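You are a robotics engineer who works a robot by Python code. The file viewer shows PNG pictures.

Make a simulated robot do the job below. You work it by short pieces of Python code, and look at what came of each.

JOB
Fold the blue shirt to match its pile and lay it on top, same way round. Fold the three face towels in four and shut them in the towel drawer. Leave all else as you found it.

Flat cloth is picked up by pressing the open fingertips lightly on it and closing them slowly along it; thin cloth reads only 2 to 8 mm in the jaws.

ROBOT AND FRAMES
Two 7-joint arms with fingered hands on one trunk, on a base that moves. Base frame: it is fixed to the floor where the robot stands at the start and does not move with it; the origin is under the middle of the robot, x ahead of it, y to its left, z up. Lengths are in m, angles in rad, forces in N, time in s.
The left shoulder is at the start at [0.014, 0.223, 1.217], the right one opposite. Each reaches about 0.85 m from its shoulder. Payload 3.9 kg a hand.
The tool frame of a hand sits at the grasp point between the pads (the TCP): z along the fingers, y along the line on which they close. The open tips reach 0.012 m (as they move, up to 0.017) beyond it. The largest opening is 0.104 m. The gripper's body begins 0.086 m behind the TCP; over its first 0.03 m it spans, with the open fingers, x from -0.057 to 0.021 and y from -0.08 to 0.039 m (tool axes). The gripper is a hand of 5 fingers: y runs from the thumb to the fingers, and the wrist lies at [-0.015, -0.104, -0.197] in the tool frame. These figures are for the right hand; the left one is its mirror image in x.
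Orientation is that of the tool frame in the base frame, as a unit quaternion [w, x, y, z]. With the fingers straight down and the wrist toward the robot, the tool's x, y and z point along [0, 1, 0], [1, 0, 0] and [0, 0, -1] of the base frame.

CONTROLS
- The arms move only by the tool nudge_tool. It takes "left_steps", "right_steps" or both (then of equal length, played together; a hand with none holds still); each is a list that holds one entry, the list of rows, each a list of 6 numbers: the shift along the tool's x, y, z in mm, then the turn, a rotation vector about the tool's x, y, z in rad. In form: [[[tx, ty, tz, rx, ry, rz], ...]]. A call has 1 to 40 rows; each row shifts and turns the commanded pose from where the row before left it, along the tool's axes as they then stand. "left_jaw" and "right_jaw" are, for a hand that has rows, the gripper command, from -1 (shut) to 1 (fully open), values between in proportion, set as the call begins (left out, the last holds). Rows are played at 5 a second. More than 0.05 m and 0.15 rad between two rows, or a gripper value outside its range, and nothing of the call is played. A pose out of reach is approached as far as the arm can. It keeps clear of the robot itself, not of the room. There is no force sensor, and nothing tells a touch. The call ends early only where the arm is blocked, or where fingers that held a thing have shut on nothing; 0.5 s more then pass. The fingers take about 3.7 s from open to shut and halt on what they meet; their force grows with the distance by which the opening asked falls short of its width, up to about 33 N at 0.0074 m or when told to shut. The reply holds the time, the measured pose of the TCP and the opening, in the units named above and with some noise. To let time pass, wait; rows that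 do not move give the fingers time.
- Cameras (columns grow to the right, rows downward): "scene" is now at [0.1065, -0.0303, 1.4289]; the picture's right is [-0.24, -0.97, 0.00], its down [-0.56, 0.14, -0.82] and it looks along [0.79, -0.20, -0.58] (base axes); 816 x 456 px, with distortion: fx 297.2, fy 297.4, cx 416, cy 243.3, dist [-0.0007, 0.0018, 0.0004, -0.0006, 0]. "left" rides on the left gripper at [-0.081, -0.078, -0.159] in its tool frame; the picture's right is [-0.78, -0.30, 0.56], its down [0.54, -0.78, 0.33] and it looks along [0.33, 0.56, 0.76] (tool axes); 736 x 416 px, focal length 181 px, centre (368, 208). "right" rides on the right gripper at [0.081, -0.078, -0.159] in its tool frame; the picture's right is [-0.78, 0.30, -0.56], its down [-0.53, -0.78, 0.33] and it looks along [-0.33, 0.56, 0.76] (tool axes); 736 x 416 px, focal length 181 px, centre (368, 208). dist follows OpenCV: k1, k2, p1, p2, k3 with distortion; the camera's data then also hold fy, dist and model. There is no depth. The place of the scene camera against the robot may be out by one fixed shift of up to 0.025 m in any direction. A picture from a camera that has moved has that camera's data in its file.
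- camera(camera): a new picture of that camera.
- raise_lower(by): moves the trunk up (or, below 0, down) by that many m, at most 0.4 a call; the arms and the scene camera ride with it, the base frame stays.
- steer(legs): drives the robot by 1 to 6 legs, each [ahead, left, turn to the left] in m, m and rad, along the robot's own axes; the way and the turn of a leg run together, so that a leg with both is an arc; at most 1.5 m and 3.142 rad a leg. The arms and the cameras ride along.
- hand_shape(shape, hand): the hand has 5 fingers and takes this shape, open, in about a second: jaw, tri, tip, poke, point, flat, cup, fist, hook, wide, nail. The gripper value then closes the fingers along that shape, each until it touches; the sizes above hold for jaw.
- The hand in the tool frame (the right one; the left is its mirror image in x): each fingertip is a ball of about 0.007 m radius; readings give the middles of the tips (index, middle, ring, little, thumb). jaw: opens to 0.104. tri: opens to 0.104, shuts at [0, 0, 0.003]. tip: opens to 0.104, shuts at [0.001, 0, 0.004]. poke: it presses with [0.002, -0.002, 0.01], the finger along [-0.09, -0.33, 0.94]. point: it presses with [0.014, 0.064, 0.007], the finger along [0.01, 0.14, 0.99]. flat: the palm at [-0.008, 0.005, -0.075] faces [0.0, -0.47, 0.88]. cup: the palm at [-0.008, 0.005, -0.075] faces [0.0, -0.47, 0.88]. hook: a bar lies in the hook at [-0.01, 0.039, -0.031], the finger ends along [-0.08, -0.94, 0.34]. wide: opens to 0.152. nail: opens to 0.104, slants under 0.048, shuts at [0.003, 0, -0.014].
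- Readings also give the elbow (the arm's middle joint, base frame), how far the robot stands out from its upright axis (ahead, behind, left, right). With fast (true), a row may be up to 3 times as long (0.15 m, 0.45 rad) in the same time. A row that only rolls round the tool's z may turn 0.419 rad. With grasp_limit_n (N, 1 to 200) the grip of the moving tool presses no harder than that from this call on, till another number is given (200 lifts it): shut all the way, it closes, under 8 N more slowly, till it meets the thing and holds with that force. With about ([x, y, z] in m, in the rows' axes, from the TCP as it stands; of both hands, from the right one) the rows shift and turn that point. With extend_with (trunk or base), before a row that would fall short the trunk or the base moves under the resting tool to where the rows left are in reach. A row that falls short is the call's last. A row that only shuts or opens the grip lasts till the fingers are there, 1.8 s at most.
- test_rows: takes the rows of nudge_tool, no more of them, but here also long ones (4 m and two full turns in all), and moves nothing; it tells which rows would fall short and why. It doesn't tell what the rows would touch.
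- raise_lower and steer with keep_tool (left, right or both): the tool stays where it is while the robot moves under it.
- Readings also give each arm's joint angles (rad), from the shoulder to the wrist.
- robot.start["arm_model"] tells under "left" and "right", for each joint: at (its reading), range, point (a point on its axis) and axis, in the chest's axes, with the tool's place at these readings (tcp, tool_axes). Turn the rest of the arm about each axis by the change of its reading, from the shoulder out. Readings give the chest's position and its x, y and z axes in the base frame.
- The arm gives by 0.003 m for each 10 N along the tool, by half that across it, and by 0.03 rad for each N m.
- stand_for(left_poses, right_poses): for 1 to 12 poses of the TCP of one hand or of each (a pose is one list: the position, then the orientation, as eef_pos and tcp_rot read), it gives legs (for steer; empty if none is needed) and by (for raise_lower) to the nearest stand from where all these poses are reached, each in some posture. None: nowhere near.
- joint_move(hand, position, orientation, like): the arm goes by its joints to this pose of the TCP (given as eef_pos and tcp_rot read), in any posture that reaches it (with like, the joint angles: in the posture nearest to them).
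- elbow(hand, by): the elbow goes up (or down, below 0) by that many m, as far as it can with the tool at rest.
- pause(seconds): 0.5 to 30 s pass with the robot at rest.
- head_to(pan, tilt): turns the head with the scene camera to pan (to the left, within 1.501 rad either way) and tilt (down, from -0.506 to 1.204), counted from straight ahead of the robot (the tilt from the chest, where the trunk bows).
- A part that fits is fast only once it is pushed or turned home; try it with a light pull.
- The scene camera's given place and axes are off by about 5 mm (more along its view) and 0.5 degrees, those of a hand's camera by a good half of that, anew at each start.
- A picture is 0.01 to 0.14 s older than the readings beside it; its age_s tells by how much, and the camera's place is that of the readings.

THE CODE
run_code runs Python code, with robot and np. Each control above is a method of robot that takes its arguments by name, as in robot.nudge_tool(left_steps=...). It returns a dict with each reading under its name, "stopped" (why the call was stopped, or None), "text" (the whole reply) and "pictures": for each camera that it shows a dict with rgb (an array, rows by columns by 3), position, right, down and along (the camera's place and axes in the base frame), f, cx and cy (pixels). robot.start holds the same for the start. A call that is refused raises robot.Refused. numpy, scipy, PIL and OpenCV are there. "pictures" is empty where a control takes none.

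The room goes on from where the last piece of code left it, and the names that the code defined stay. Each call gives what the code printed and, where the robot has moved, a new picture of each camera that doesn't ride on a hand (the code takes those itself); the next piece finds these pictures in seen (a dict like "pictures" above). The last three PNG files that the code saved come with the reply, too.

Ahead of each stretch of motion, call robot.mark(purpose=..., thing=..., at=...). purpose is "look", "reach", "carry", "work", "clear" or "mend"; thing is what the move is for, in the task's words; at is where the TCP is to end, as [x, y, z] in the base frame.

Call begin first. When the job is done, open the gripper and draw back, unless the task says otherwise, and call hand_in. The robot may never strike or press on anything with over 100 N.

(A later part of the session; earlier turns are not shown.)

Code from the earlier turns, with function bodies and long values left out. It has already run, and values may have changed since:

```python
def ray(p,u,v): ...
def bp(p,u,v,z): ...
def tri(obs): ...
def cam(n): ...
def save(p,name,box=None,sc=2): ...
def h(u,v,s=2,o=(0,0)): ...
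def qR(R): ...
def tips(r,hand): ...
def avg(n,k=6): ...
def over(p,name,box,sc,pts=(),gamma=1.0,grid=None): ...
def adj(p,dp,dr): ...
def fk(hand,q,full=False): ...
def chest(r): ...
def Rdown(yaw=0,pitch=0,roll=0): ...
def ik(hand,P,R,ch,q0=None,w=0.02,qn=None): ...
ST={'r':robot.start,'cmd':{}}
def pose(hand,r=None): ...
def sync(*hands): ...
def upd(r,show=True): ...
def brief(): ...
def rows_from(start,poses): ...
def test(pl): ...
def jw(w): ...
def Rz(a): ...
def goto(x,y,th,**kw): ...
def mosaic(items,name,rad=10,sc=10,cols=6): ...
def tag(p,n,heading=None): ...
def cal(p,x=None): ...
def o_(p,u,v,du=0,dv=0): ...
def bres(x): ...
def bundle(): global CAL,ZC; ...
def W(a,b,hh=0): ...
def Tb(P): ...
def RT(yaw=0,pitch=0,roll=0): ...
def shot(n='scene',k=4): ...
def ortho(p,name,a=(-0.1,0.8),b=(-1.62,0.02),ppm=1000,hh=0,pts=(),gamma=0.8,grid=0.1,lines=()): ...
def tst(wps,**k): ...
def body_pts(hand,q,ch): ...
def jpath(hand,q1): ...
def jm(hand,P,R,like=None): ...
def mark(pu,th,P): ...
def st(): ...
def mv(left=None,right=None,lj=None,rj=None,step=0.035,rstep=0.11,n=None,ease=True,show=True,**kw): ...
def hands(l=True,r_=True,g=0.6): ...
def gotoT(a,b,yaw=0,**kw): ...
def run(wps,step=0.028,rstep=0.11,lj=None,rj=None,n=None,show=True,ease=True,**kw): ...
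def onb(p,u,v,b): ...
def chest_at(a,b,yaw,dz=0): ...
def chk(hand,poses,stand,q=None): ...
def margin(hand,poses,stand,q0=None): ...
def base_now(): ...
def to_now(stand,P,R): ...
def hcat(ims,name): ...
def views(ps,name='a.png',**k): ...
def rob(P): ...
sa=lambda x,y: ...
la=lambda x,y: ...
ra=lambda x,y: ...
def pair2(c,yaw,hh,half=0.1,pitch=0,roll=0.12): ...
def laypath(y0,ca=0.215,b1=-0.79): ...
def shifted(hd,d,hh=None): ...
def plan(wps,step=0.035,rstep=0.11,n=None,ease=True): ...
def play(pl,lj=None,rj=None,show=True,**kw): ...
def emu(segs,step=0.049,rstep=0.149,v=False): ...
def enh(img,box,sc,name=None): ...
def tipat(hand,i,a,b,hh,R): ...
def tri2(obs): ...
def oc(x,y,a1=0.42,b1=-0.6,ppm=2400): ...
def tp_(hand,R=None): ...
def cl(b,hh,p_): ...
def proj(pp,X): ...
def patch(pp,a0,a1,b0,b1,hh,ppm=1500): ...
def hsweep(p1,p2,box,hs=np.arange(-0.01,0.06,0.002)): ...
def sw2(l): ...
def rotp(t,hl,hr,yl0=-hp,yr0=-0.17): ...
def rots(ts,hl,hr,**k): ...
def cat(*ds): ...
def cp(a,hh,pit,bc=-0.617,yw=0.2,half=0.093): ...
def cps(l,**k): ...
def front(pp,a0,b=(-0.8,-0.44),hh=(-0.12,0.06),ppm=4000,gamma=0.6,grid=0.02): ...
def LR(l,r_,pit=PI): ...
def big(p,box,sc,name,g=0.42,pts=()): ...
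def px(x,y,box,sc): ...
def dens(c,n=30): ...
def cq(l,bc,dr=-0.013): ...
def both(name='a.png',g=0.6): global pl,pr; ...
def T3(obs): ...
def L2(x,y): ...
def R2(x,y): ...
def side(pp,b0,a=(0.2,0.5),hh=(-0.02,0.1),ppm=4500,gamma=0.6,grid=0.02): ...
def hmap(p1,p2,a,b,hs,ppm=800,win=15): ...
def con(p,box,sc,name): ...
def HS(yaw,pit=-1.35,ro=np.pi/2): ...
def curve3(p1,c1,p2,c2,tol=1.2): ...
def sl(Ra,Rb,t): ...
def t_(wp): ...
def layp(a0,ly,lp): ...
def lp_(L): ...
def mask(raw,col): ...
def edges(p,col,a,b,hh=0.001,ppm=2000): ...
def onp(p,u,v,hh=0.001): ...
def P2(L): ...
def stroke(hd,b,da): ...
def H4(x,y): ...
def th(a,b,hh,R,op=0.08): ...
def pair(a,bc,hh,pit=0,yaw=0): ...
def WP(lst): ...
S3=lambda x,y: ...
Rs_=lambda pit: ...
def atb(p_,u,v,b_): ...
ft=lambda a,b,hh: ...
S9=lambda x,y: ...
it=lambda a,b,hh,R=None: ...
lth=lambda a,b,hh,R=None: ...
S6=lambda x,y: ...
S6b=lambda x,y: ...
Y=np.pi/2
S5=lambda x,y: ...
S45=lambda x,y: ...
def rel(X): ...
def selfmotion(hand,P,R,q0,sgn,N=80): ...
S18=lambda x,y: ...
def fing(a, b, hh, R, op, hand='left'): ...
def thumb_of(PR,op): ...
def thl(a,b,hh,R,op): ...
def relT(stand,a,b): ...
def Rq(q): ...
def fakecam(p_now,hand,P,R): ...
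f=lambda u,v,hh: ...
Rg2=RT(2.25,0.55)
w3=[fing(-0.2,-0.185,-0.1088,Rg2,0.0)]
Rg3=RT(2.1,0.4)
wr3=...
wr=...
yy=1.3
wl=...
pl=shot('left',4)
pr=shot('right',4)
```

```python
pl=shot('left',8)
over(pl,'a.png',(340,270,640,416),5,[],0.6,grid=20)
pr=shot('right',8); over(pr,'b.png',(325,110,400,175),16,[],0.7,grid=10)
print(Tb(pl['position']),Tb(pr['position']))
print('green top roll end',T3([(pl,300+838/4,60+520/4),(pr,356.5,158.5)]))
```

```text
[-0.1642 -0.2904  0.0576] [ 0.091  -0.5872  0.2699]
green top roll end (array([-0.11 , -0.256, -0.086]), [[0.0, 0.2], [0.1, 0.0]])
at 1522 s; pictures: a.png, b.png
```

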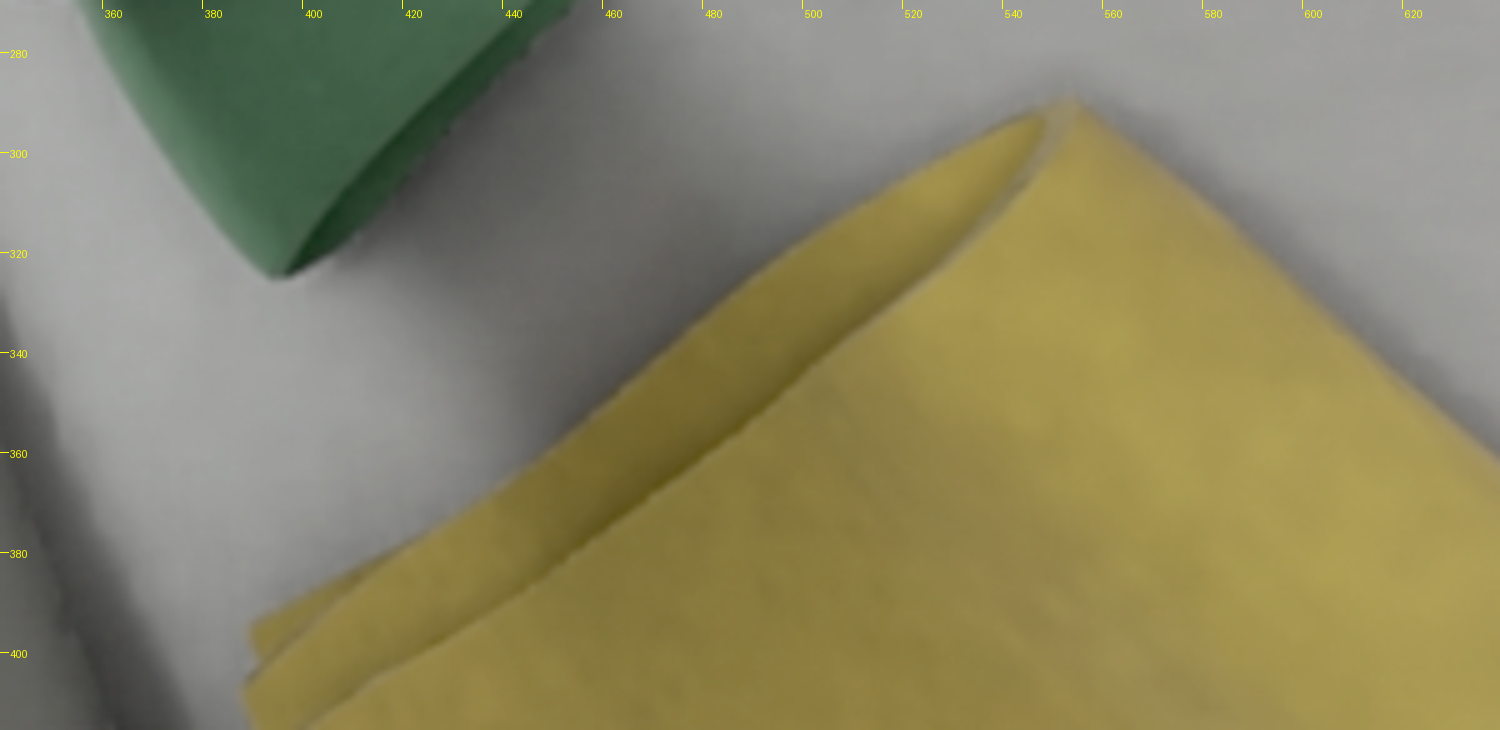

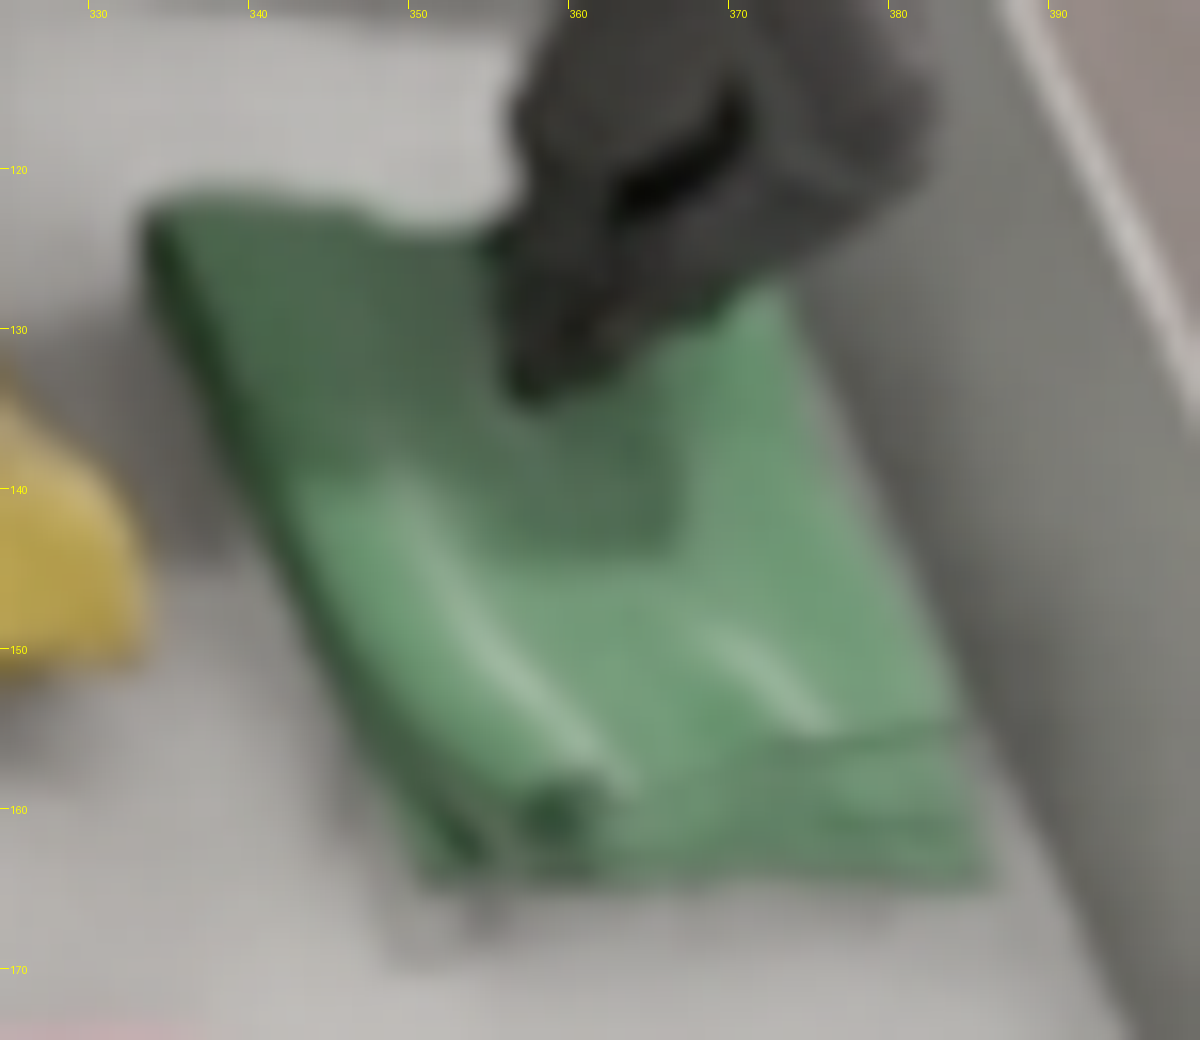

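```python
Rl=RT(1.3,0)
mark('work','green face towel',W(-0.128,-0.243,-0.1015))
run({'left':[(W(-0.21,-0.19,-0.075),RT(1.25,0)),(W(-0.135,-0.228,-0.062),Rl),(W(-0.128,-0.232,-0.085),Rl),(W(-0.128,-0.242,-0.1018),Rl)]},step=0.014)
pl=shot('left',2); over(pl,'c.png',(280,100,560,380),3,[],0.7)
run({'left':[(W(-0.128,-0.244,-0.075),Rl),(W(-0.14,-0.2,-0.035),RT(1.1,-0.05))]},step=0.015,lj=0.02)
pl=shot('left',4); over(pl,'a.png',(280,100,700,416),3.5,[],0.7,grid=20)
pr=shot('right',5); over(pr,'b.png',(320,105,400,180),14,[],0.7,grid=10)
```

```text
t 1526.5
left T [-0.1266 -0.2421 -0.1005] err [ 1.4 -0.1  1.3] rot [0.    0.002 0.003] w 0.0 tips h [-103.0, -105.6, -101.3, -88.7, -100.8]
right T [ 0.1006 -0.4793  0.1151] err [0.6 0.7 0.1] rot [ 0.001  0.003 -0.006] w 0.0491 tips h [111.2, 110.8, 114.5, 127.9, 111.5]
t 1529.2
left T [-0.1403 -0.2    -0.0352] err [-0.3  0.  -0.2] rot [0.001 0.003 0.   ] w 0.0211 tips h [-38.2, -38.3, -34.1, -22.5, -39.6]
right T [ 0.1007 -0.479   0.1149] err [ 0.7  1.  -0.1] rot [ 0.001  0.003 -0.006] w 0.0491 tips h [111.0, 110.6, 114.3, 127.7, 111.3]
at 1529 s; pictures: scene, c.png, a.png, b.png
```

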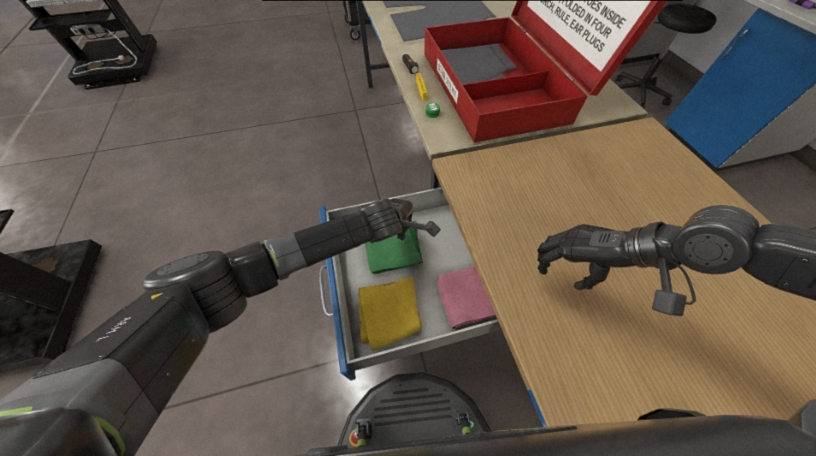

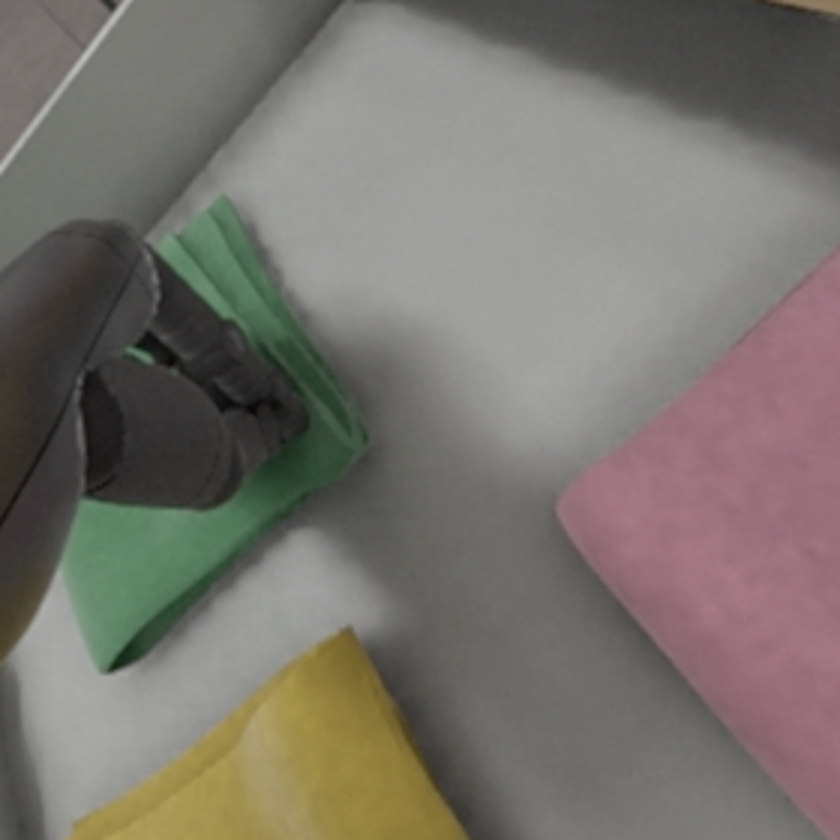

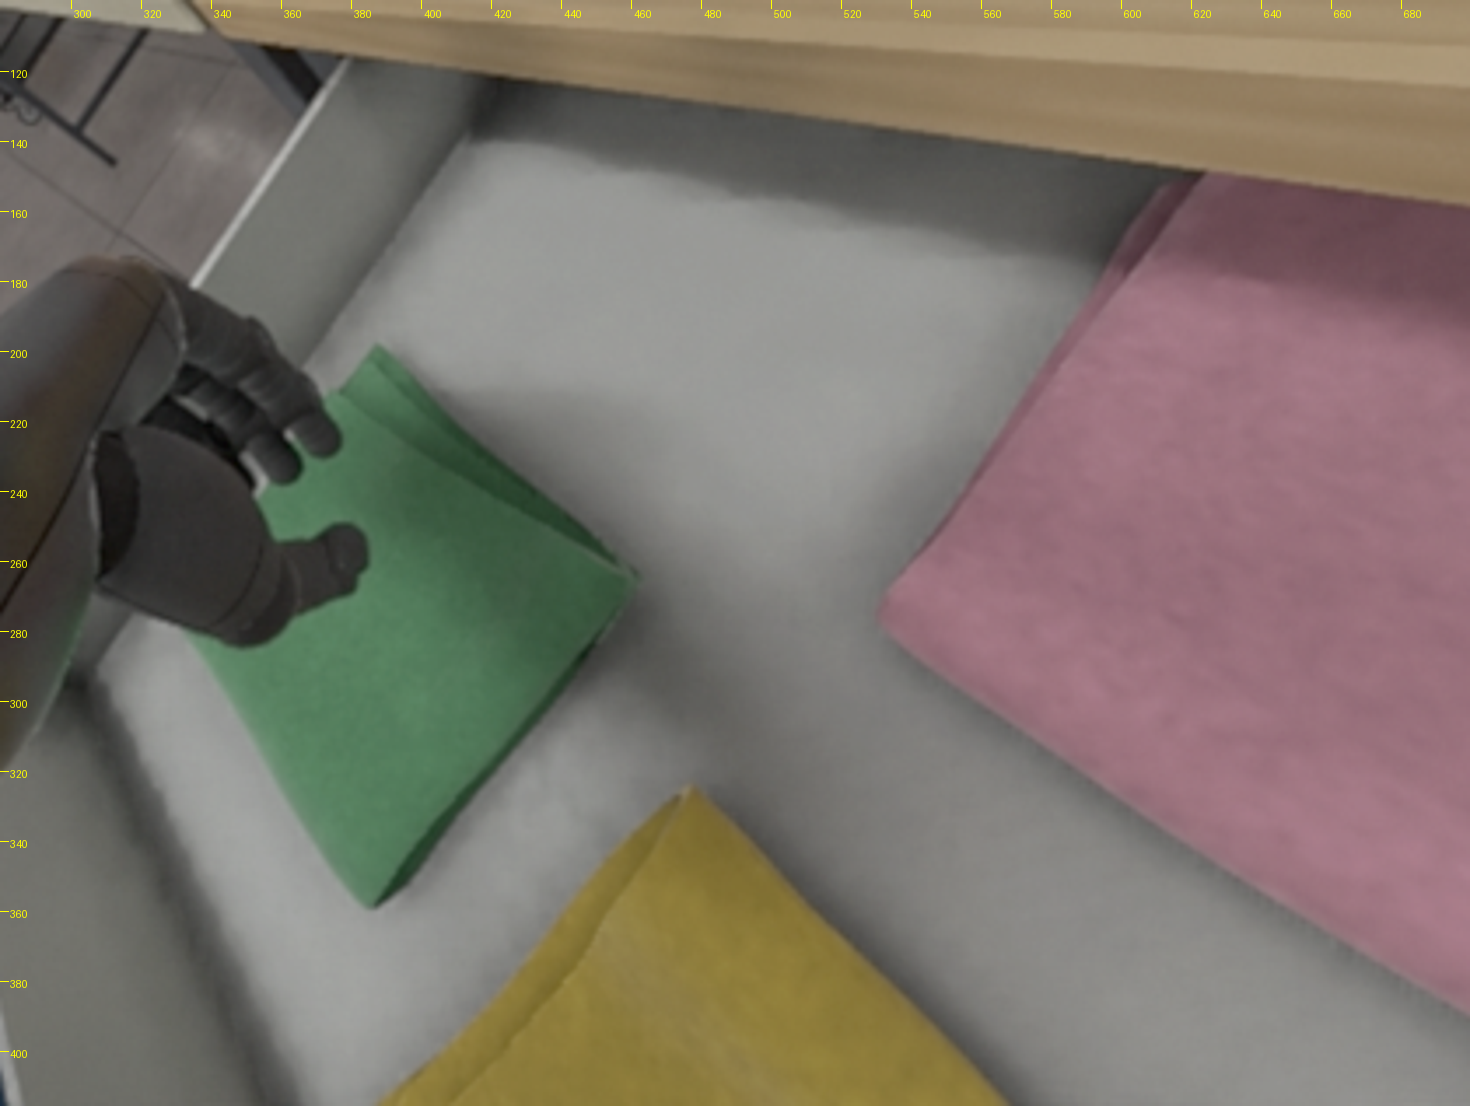

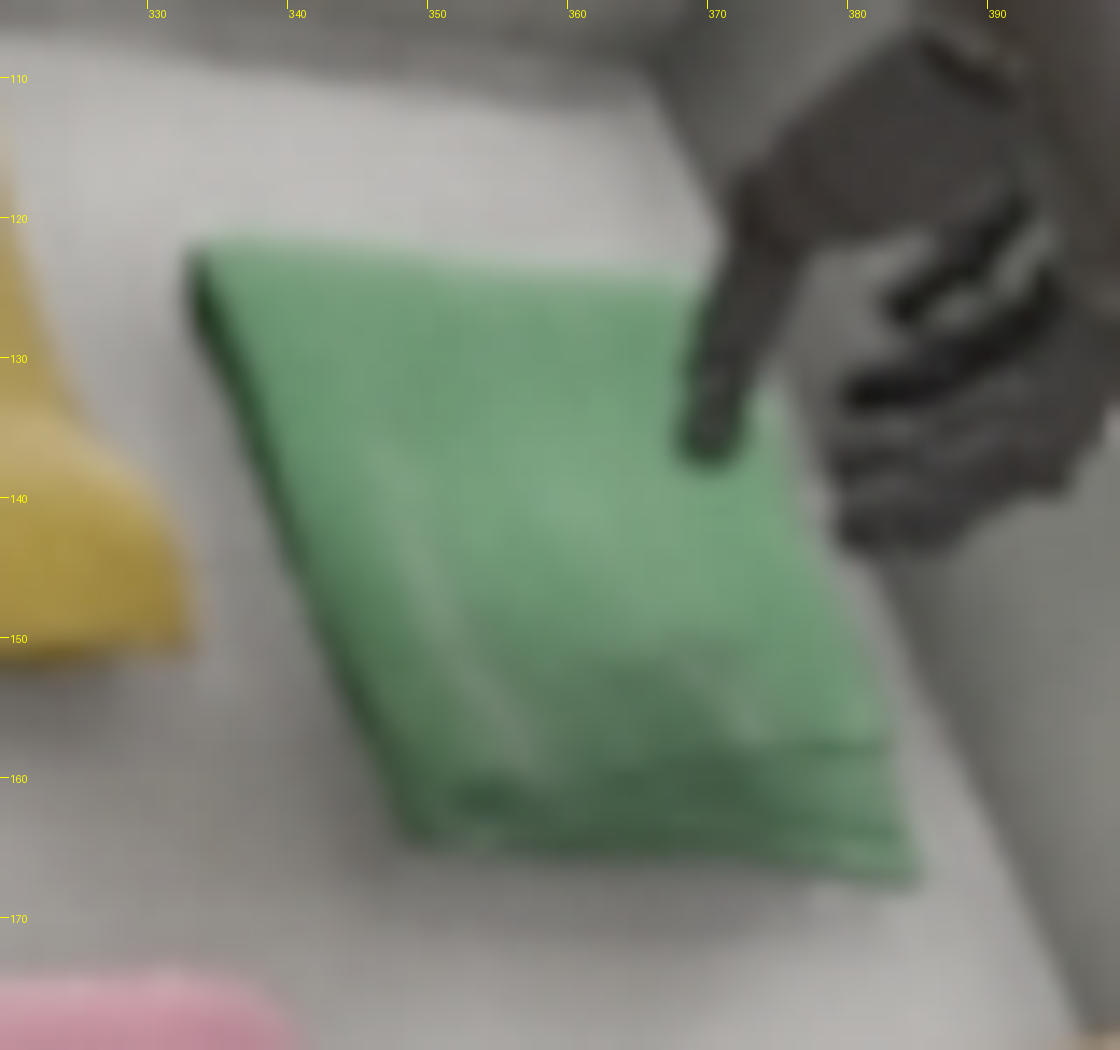

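```python
print('green top roll end',T3([(pl,459.5,264.5),(pr,351,160.5)]))
sync()
Rg=RT(0,-0.95)
wa=[(W(-0.26,-0.22,0.04),RT(0.7,-0.25)),(W(-0.40,-0.27,0.03),RT(0.2,-0.7)),(W(-0.44,-0.29,-0.05),Rg)]
wb=[(W(-0.38,-0.29,-0.1045),Rg),(W(-0.017,-0.29,-0.1045),Rg),(W(-0.08,-0.29,-0.06),Rg)]
print(t_({'left':wa}))
print(emu([((-0.2489,-0.7214,1.4035),{'left':wa+wb})]))
print(ST['r']['robot x, y, heading'],ST['r']['trunk travel left (down, up)'])
```

```text
green top roll end (array([-0.109, -0.27 , -0.094]), [[0.2, 1.0], [0.3, 0.2]])
(17, 'every row is in reach')
(21, 'left hand would fall short: row 11, 12, 13, 14, 15, 16, 17, 18, 19, 20, 21 (row 11: the arm is stretched; short by 0.05 m and 0.0 rad; another posture of the arm reaches the last pose')
[0.3982, -0.894, 1.344] [-0.333, 0.059]
at 1529 s; pictures: scene
```

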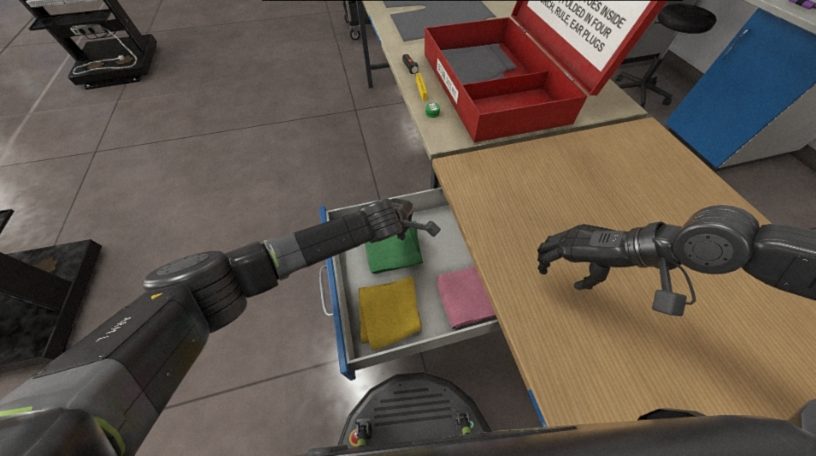

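```python
SN=(-0.2489,-0.7214,1.4035)
for dz in (0.0,0.1,0.18):
  for yy,pp in ((0,-0.95),(0,-0.7),(0.3,-0.8)):
    R_=RT(yy,pp)
    w=[(W(-0.26,-0.22,0.04+dz),RT(0.7,-0.25)),(W(-0.40,-0.27,0.03+dz),RT(0.2,-0.6)),(W(-0.43,-0.29,-0.06+dz),R_),(W(-0.38,-0.29,-0.1045+dz),R_),(W(-0.017,-0.29,-0.1045+dz),R_),(W(-0.08,-0.29,-0.06+dz),R_)]
    print(dz,yy,pp,emu([(SN,{'left':w})]))
```

```text
0.0 0 -0.95 (21, 'left hand would fall short: row 11, 12, 13, 14, 15, 16, 17, 18, 19, 20, 21 (row 11: joint 4 at its end (1 is at the shoulder); short by 0.033 m and 0.017 rad; another posture of the arm reaches the last pose')
0.0 0 -0.7 (20, 'left hand would fall short: row 17, 18, 19 (row 17: the arm is stretched; short by 0.026 m and 0.0 rad; another posture of the arm reaches the last pose')
0.0 0.3 -0.8 (20, 'every row is in reach')
0.1 0 -0.95 (22, 'every row is in reach')
0.1 0 -0.7 (21, 'every row is in reach')
0.1 0.3 -0.8 (21, 'every row is in reach')
0.18 0 -0.95 (23, 'every row is in reach')
0.18 0 -0.7 (23, 'every row is in reach')
0.18 0.3 -0.8 (23, 'every row is in reach')
at 1529 s; pictures: scene
```

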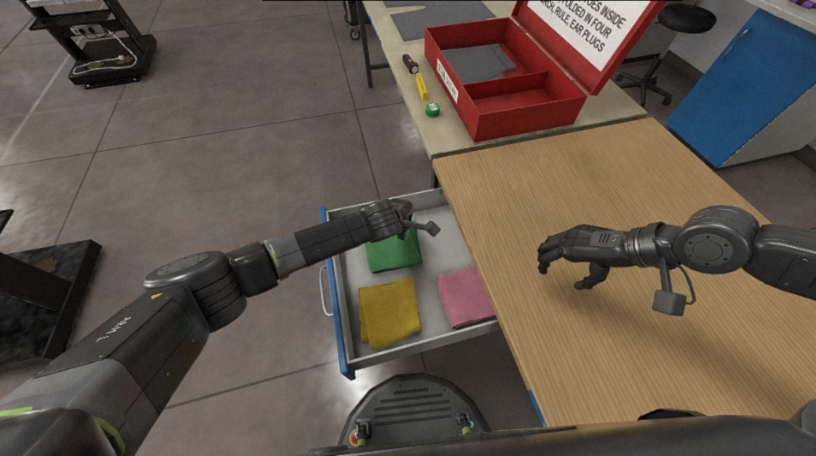

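```python
mark('reach','towel drawer',W(-0.38,-0.29,-0.1045))
run({'left':[(W(-0.26,-0.22,0.045),RT(0.7,-0.25)),(W(-0.39,-0.265,0.06),RT(0.2,-0.65)),(W(-0.435,-0.29,0.04),Rg)],
     'right':[(W(0.10,-0.48,0.15),RT(2.3,0)),(W(0.11,-0.48,0.2),RT(2.3,0)),(W(0.11,-0.48,0.22),RT(2.3,0))]},step=0.03,lj=0.034)
ps=shot('scene',6); ortho(ps,'a.png',a=(-0.4,0.1),b=(-0.55,-0.03),ppm=2000,hh=-0.114,grid=0.05)
pl=shot('left',5); over(pl,'b.png',(330,130,736,416),3.5,[],0.7)
```

```text
t 1533.6
left T [-0.4345 -0.2898  0.0394] err [ 0.5  0.2 -0.6] rot [ 0.001 -0.004 -0.001] w 0.0346 tips h [56.6, 57.4, 59.8, 67.3, 17.3]
right T [ 0.1089 -0.4804  0.2203] err [-1.1 -0.4  0.3] rot [-0.002 -0.005  0.005] w 0.0491 tips h [216.1, 215.8, 219.5, 233.0, 217.0]
at 1534 s; pictures: scene, a.png, b.png
```

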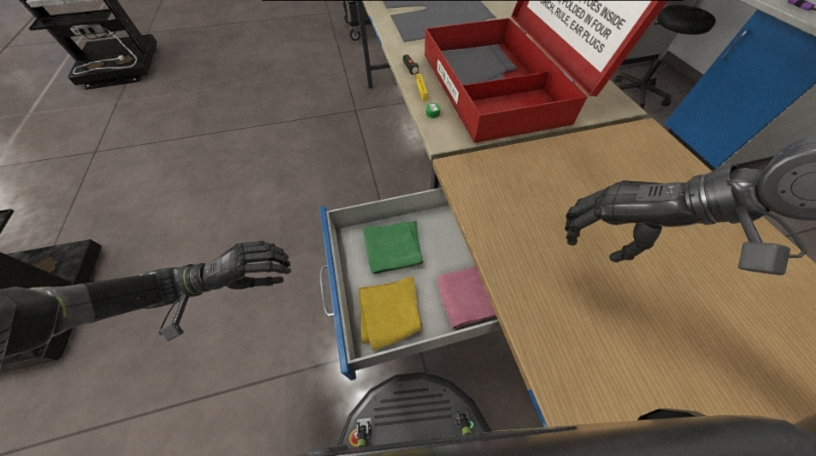

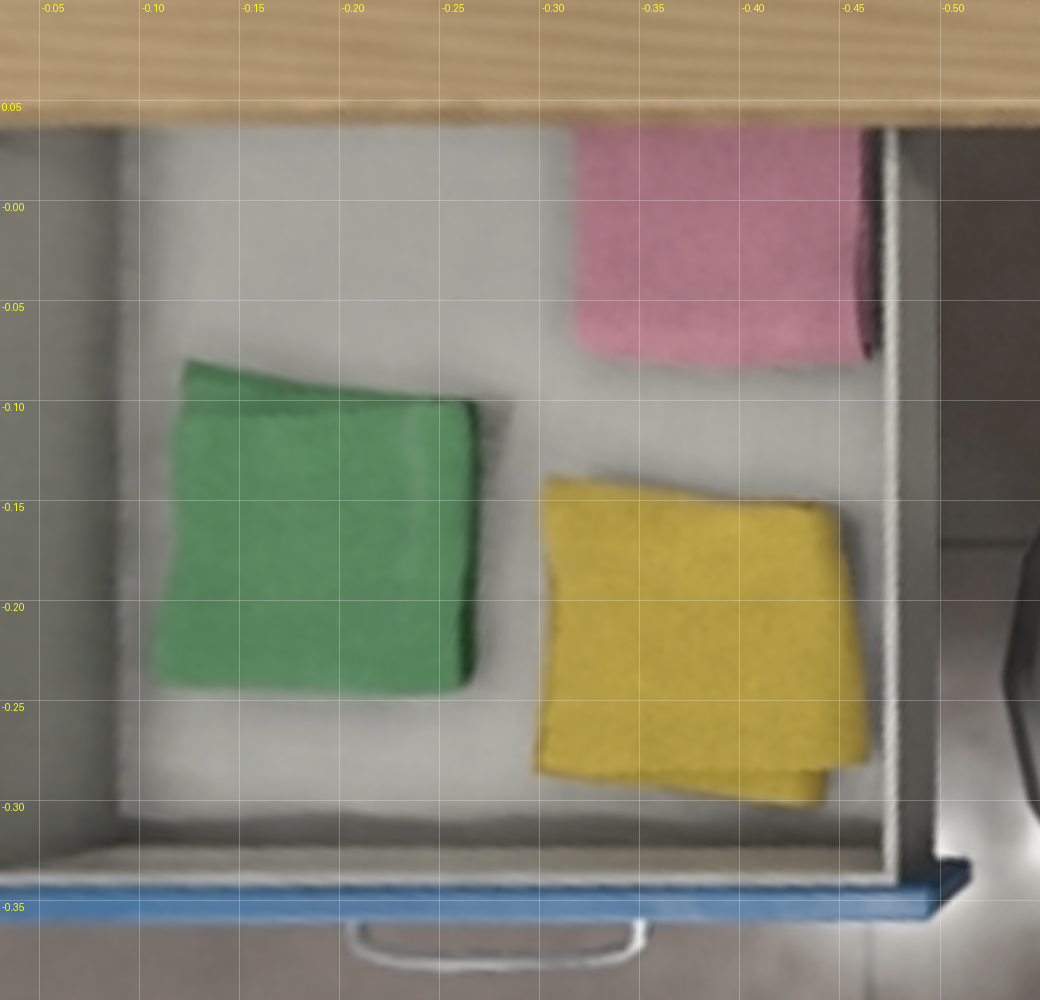

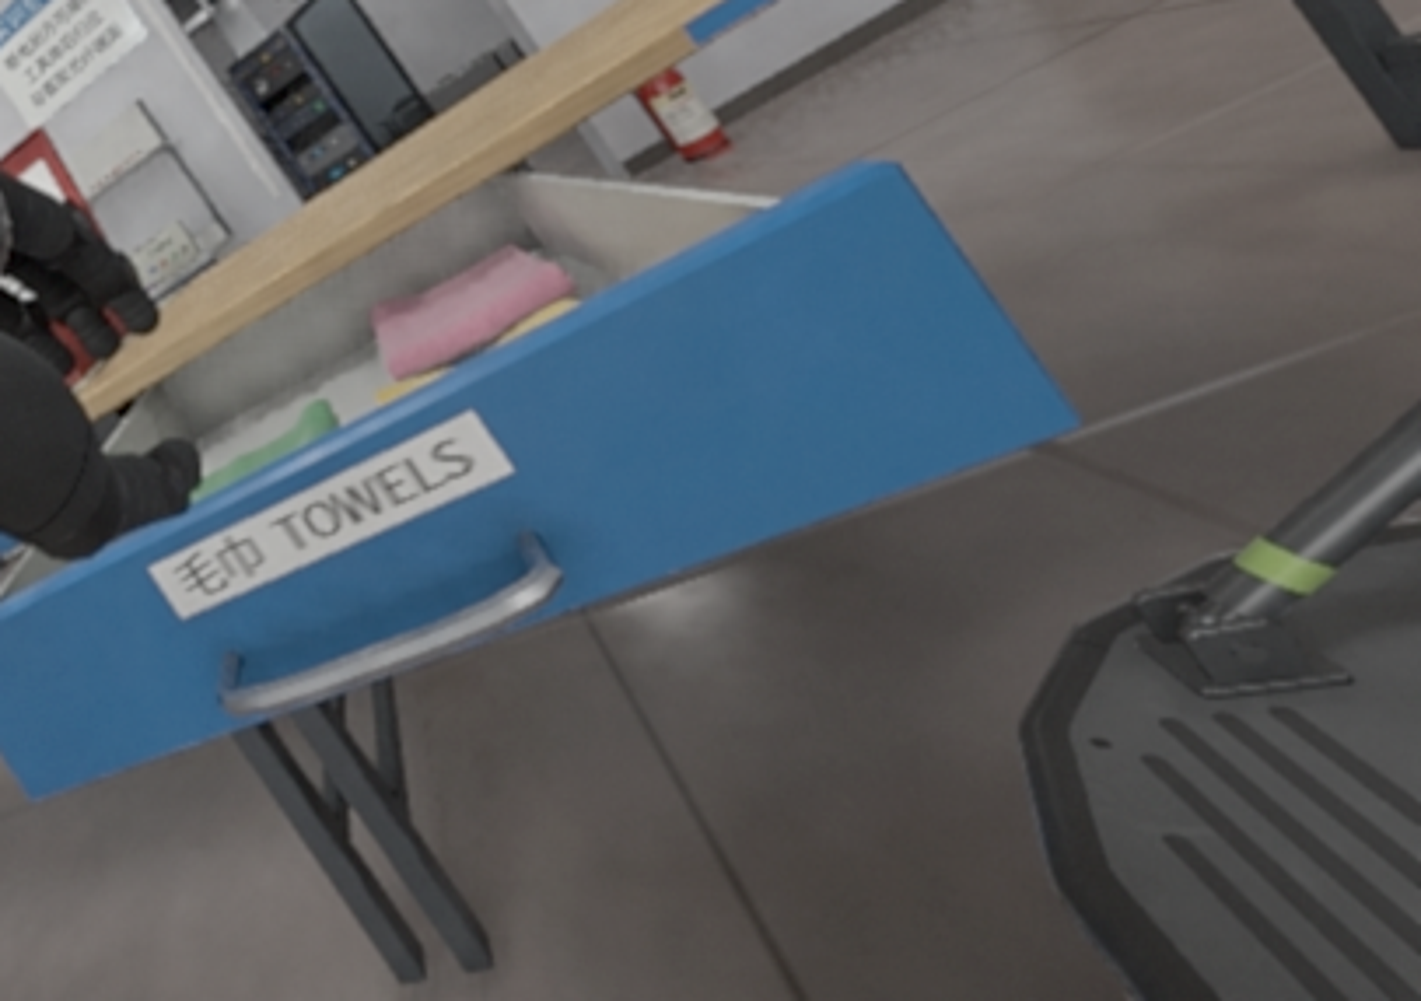

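```python
PLa=pl
r=robot.raise_lower(by=-0.1); upd(r,False); sync(); st(); print(r['stopped'])
pl=shot('left',5); ps=shot('scene',5)
hb=[W(-0.384,b_,-0.101) for b_ in (-0.235,-0.26,-0.283,-0.31,-0.33)]
over(pl,'a.png',(300,130,640,400),4,hb,0.7,grid=20)
over(ps,'b.png',(220,200,400,360),6,hb,0.7,grid=20)
```

```text
left T [-0.4356 -0.29   -0.0597] err [0. 0. 0.] rot [0. 0. 0.] w 0.0346 tips h [-42.6, -41.7, -39.3, -31.7, -81.8]
right T [ 0.1095 -0.4804  0.1205] err [0. 0. 0.] rot [0. 0. 0.] w 0.0491 tips h [116.2, 115.8, 119.4, 132.8, 117.3]
None
at 1535 s; pictures: scene, a.png, b.png
```

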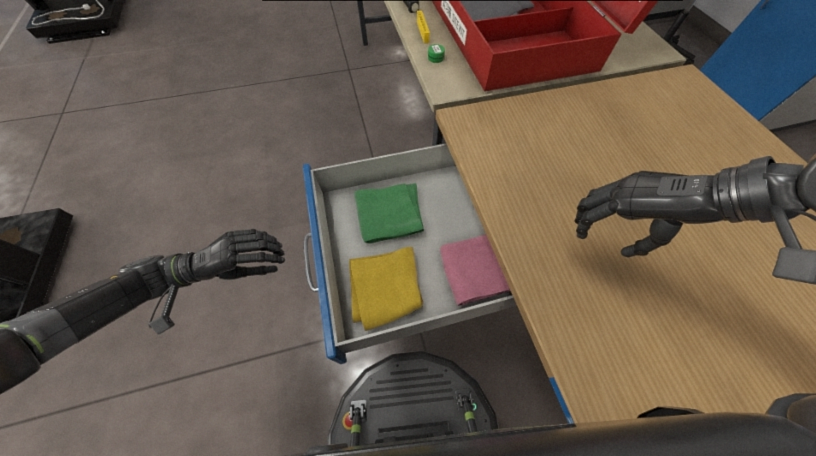

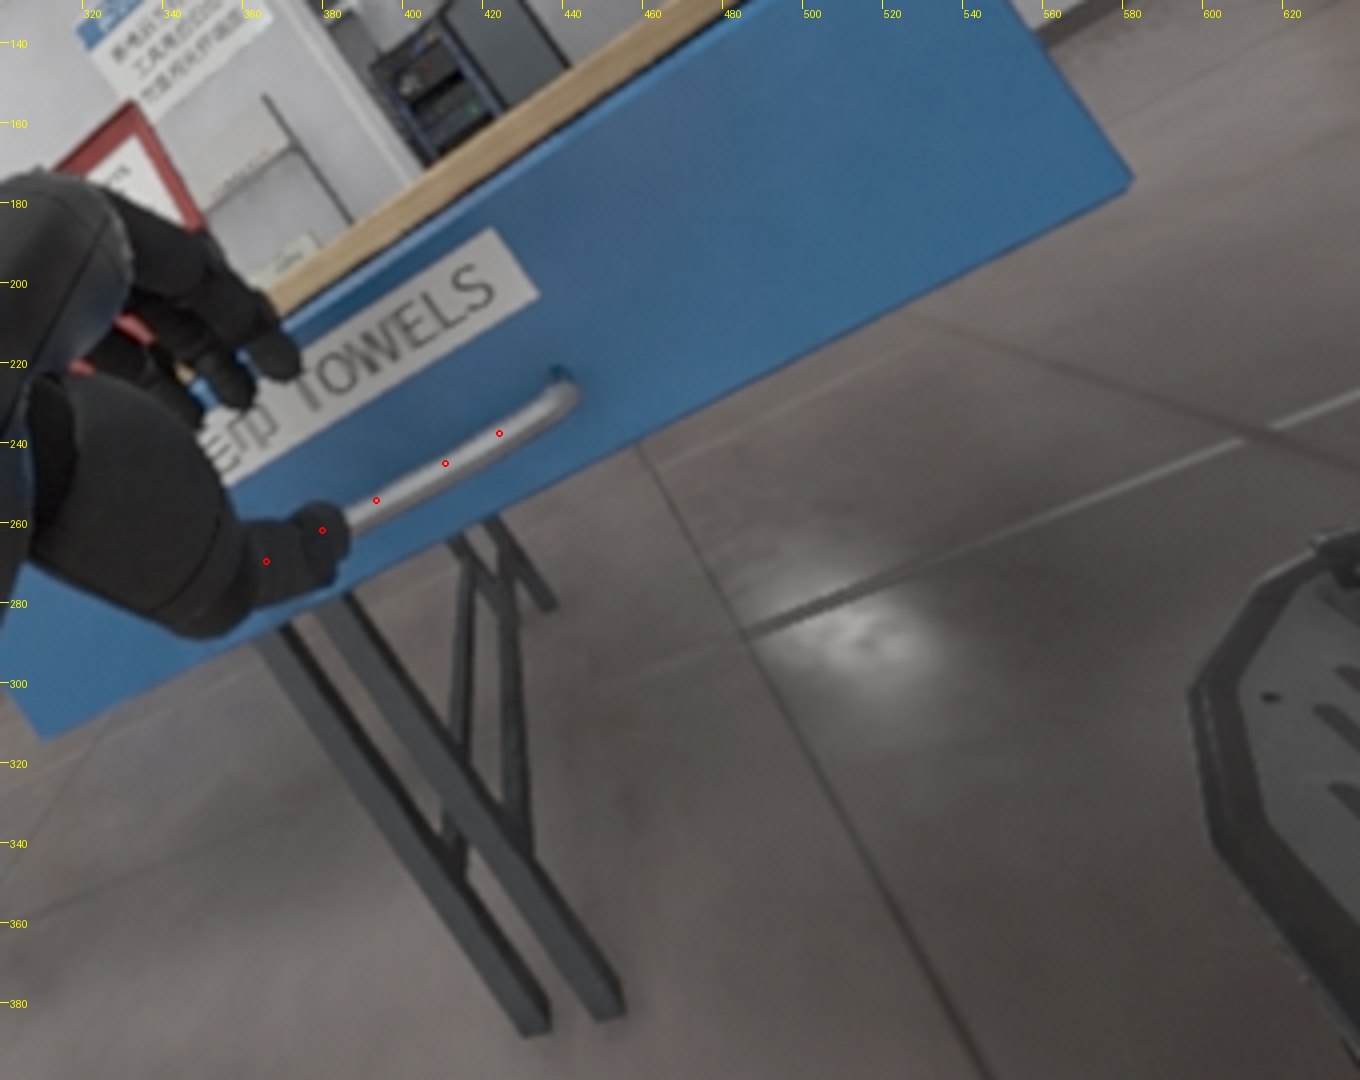

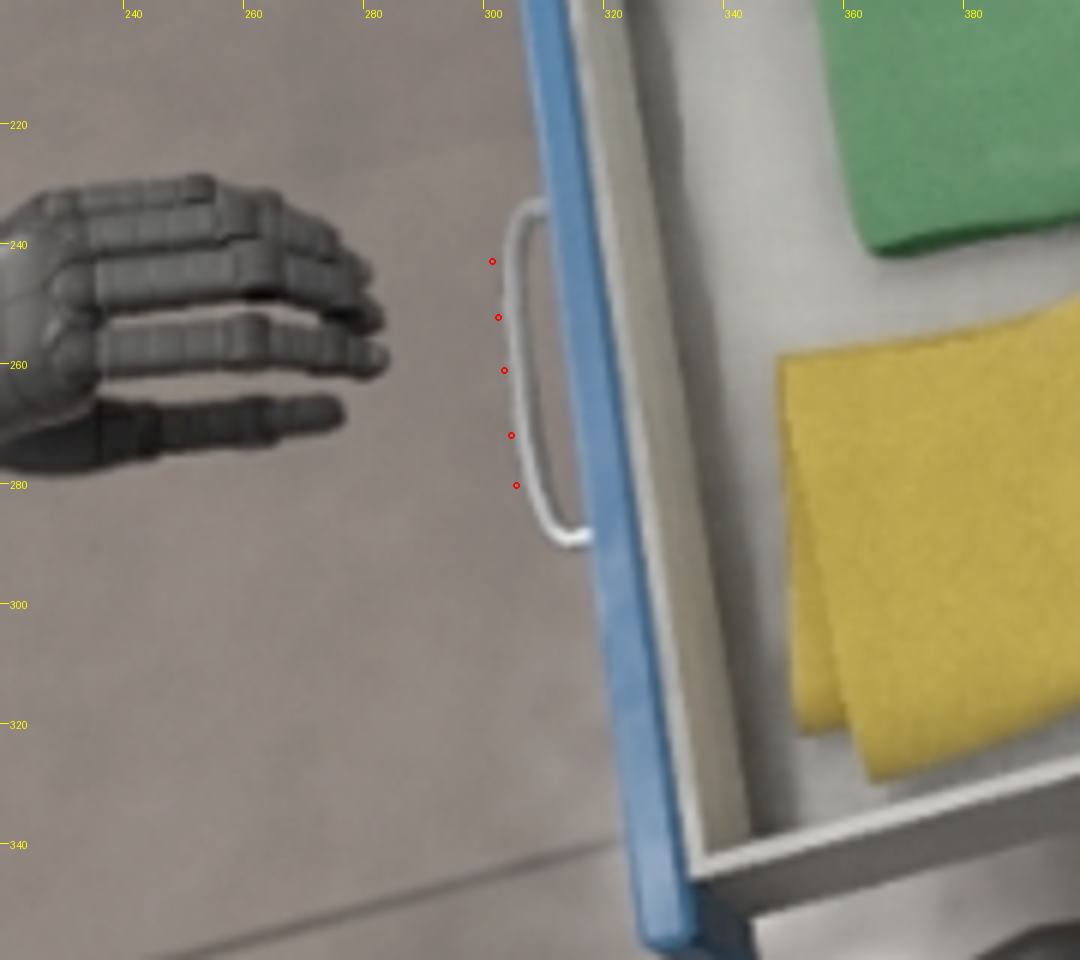

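```python
print('label br',T3([(PLa,476.5,263.3),(pl,434.3,203.3)]))
print('label tr',T3([(PLa,464.5,246.5),(pl,422.7,186.2)]))
print('panel br',T3([(PLa,638.5,250.2),(pl,582.8,174.3)]))
print('panel bl',T3([(PLa,339.3,358),(pl,310.3,314.5)]))
for a_ in (-0.384,-0.381,-0.378):
    uv=proj(PLa,np.array([W(a_,-0.283,-0.101)])); print(a_,(uv[0]-[330,130])*3.5)
print(t_({'left':[(W(-0.405,-0.29,-0.087),Rg),(W(-0.38,-0.29,-0.1045),Rg),(W(-0.012,-0.29,-0.1045),Rg),(W(-0.08,-0.29,-0.06),Rg)]}))
```

```text
label br (array([-0.35 , -0.363, -0.076]), [[-0.3, 0.1], [0.3, -0.2]])
label tr (array([-0.351, -0.363, -0.047]), [[-0.1, 0.0], [0.1, -0.0]])
panel br (array([-0.352, -0.508, -0.133]), [[-0.6, 0.1], [0.5, -0.2]])
panel bl (array([-0.353, -0.061, -0.134]), [[-0.2, 0.2], [0.2, -0.1]])
-0.384 [369.7819 654.0808]
-0.381 [369.2398 648.2839]
-0.378 [368.7102 642.6196]
(21, 'every row is in reach')
at 1535 s; pictures: scene
```

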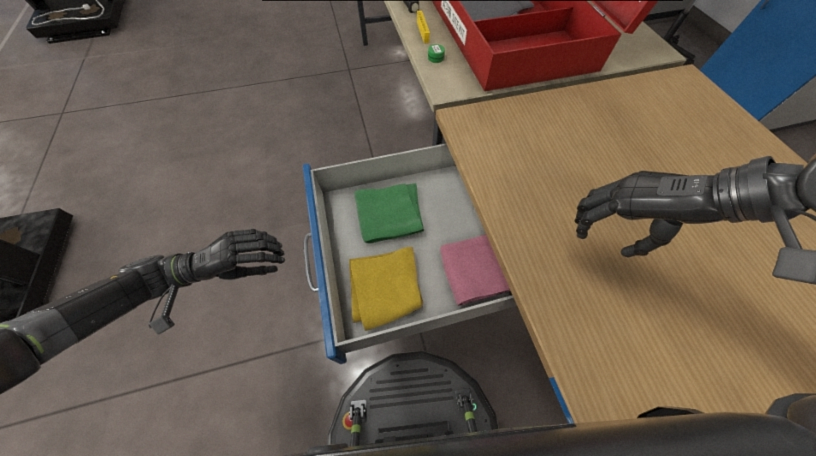

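```python
mark('reach','towel drawer',W(-0.38,-0.29,-0.1045))
run({'left':[(W(-0.405,-0.29,-0.087),Rg),(W(-0.38,-0.29,-0.1045),Rg)]},step=0.015,show=False)
run({'left':[(W(-0.38,-0.29,-0.1045),Rg)]},n=5,lj=0.0)
pl=shot('left',2); over(pl,'a.png',(280,130,520,330),4,[],0.7)
assert 0.003<ST['r']['left_width']<0.02
mark('work','towel drawer',W(-0.017,-0.29,-0.1045))
run({'left':[(W(-0.37,-0.29,-0.1045),Rg)]},n=2,show=False)
run({'left':[(W(-0.12,-0.29,-0.1045),Rg)]},step=0.014)
ps=shot('scene',3); over(ps,'b.png',(330,110,600,370),4,[],0.7)
```

```text
t 1540.0
left T [-0.3772 -0.2893 -0.107 ] err [ 2.8  0.7 -2.5] rot [ 0.012 -0.003 -0.001] w 0.0005 tips h [-106.2, -107.9, -103.0, -95.0, -114.7]
right T [ 0.1103 -0.4799  0.1205] err [0.9 0.6 0. ] rot [0.008 0.001 0.   ] w 0.0491 tips h [116.4, 116.0, 119.7, 133.3, 117.1]
Traceback (most recent call last):
  File "code411", line 5, in <module>
    assert 0.003<ST['r']['left_width']<0.02
           ^^^^^^^^^^^^^^^^^^^^^^^^^^^^^^^^
AssertionError
at 1540 s; pictures: scene, a.png
```

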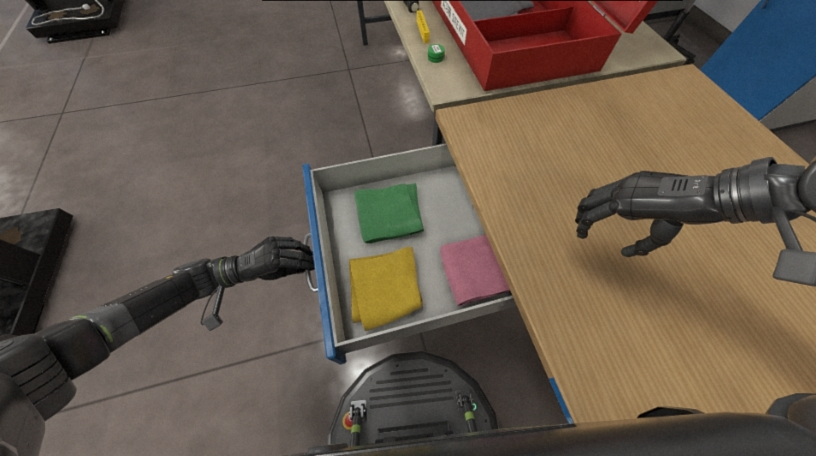

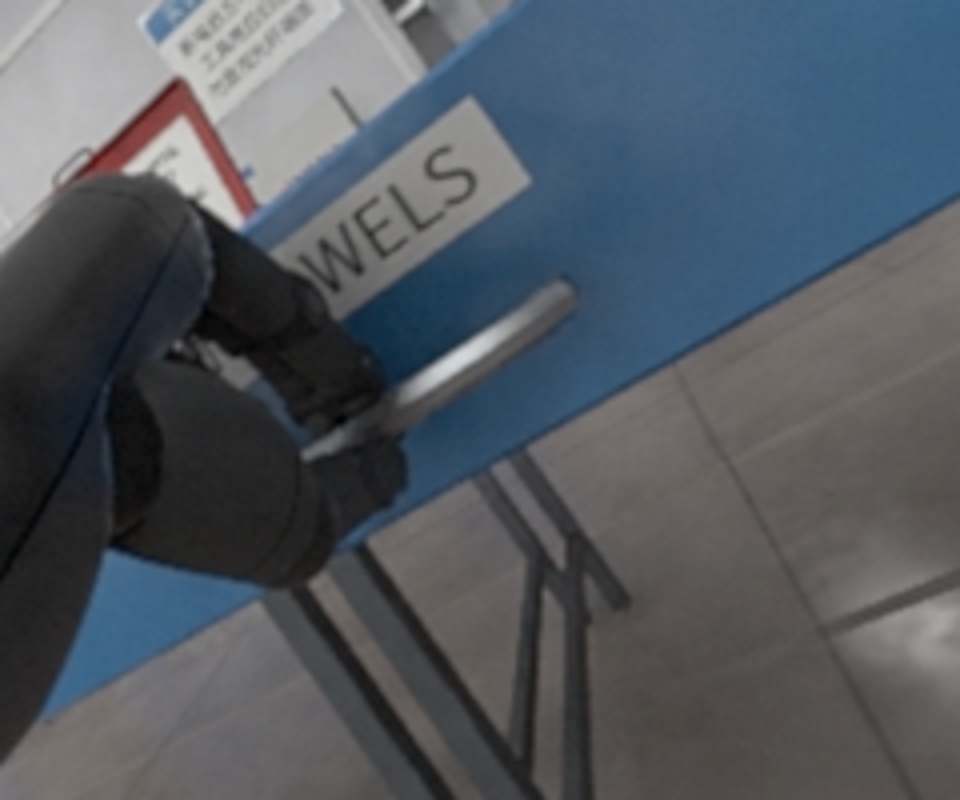

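```python
mark('work','towel drawer',W(-0.01,-0.29,-0.1045))
run({'left':[(W(-0.31,-0.29,-0.1045),Rg)]},step=0.012)
pl=shot('left',2); over(pl,'a.png',(280,130,520,330),4,[],0.7)
ps=shot('scene',3); over(ps,'b.png',(260,110,560,380),4,[],0.7)
```

```text
t 1542.0
left T [-0.3173 -0.2901 -0.1108] err [-7.3 -0.1 -6.3] rot [-0.006  0.003 -0.001] w 0.0 tips h [-112.2, -112.9, -110.6, -100.6, -116.5]
right T [ 0.1084 -0.4794  0.1206] err [-1.1  1.   0.1] rot [ 0.007 -0.002  0.   ] w 0.0491 tips h [116.4, 116.1, 119.8, 133.3, 117.3]
at 1542 s; pictures: scene, a.png, b.png
```

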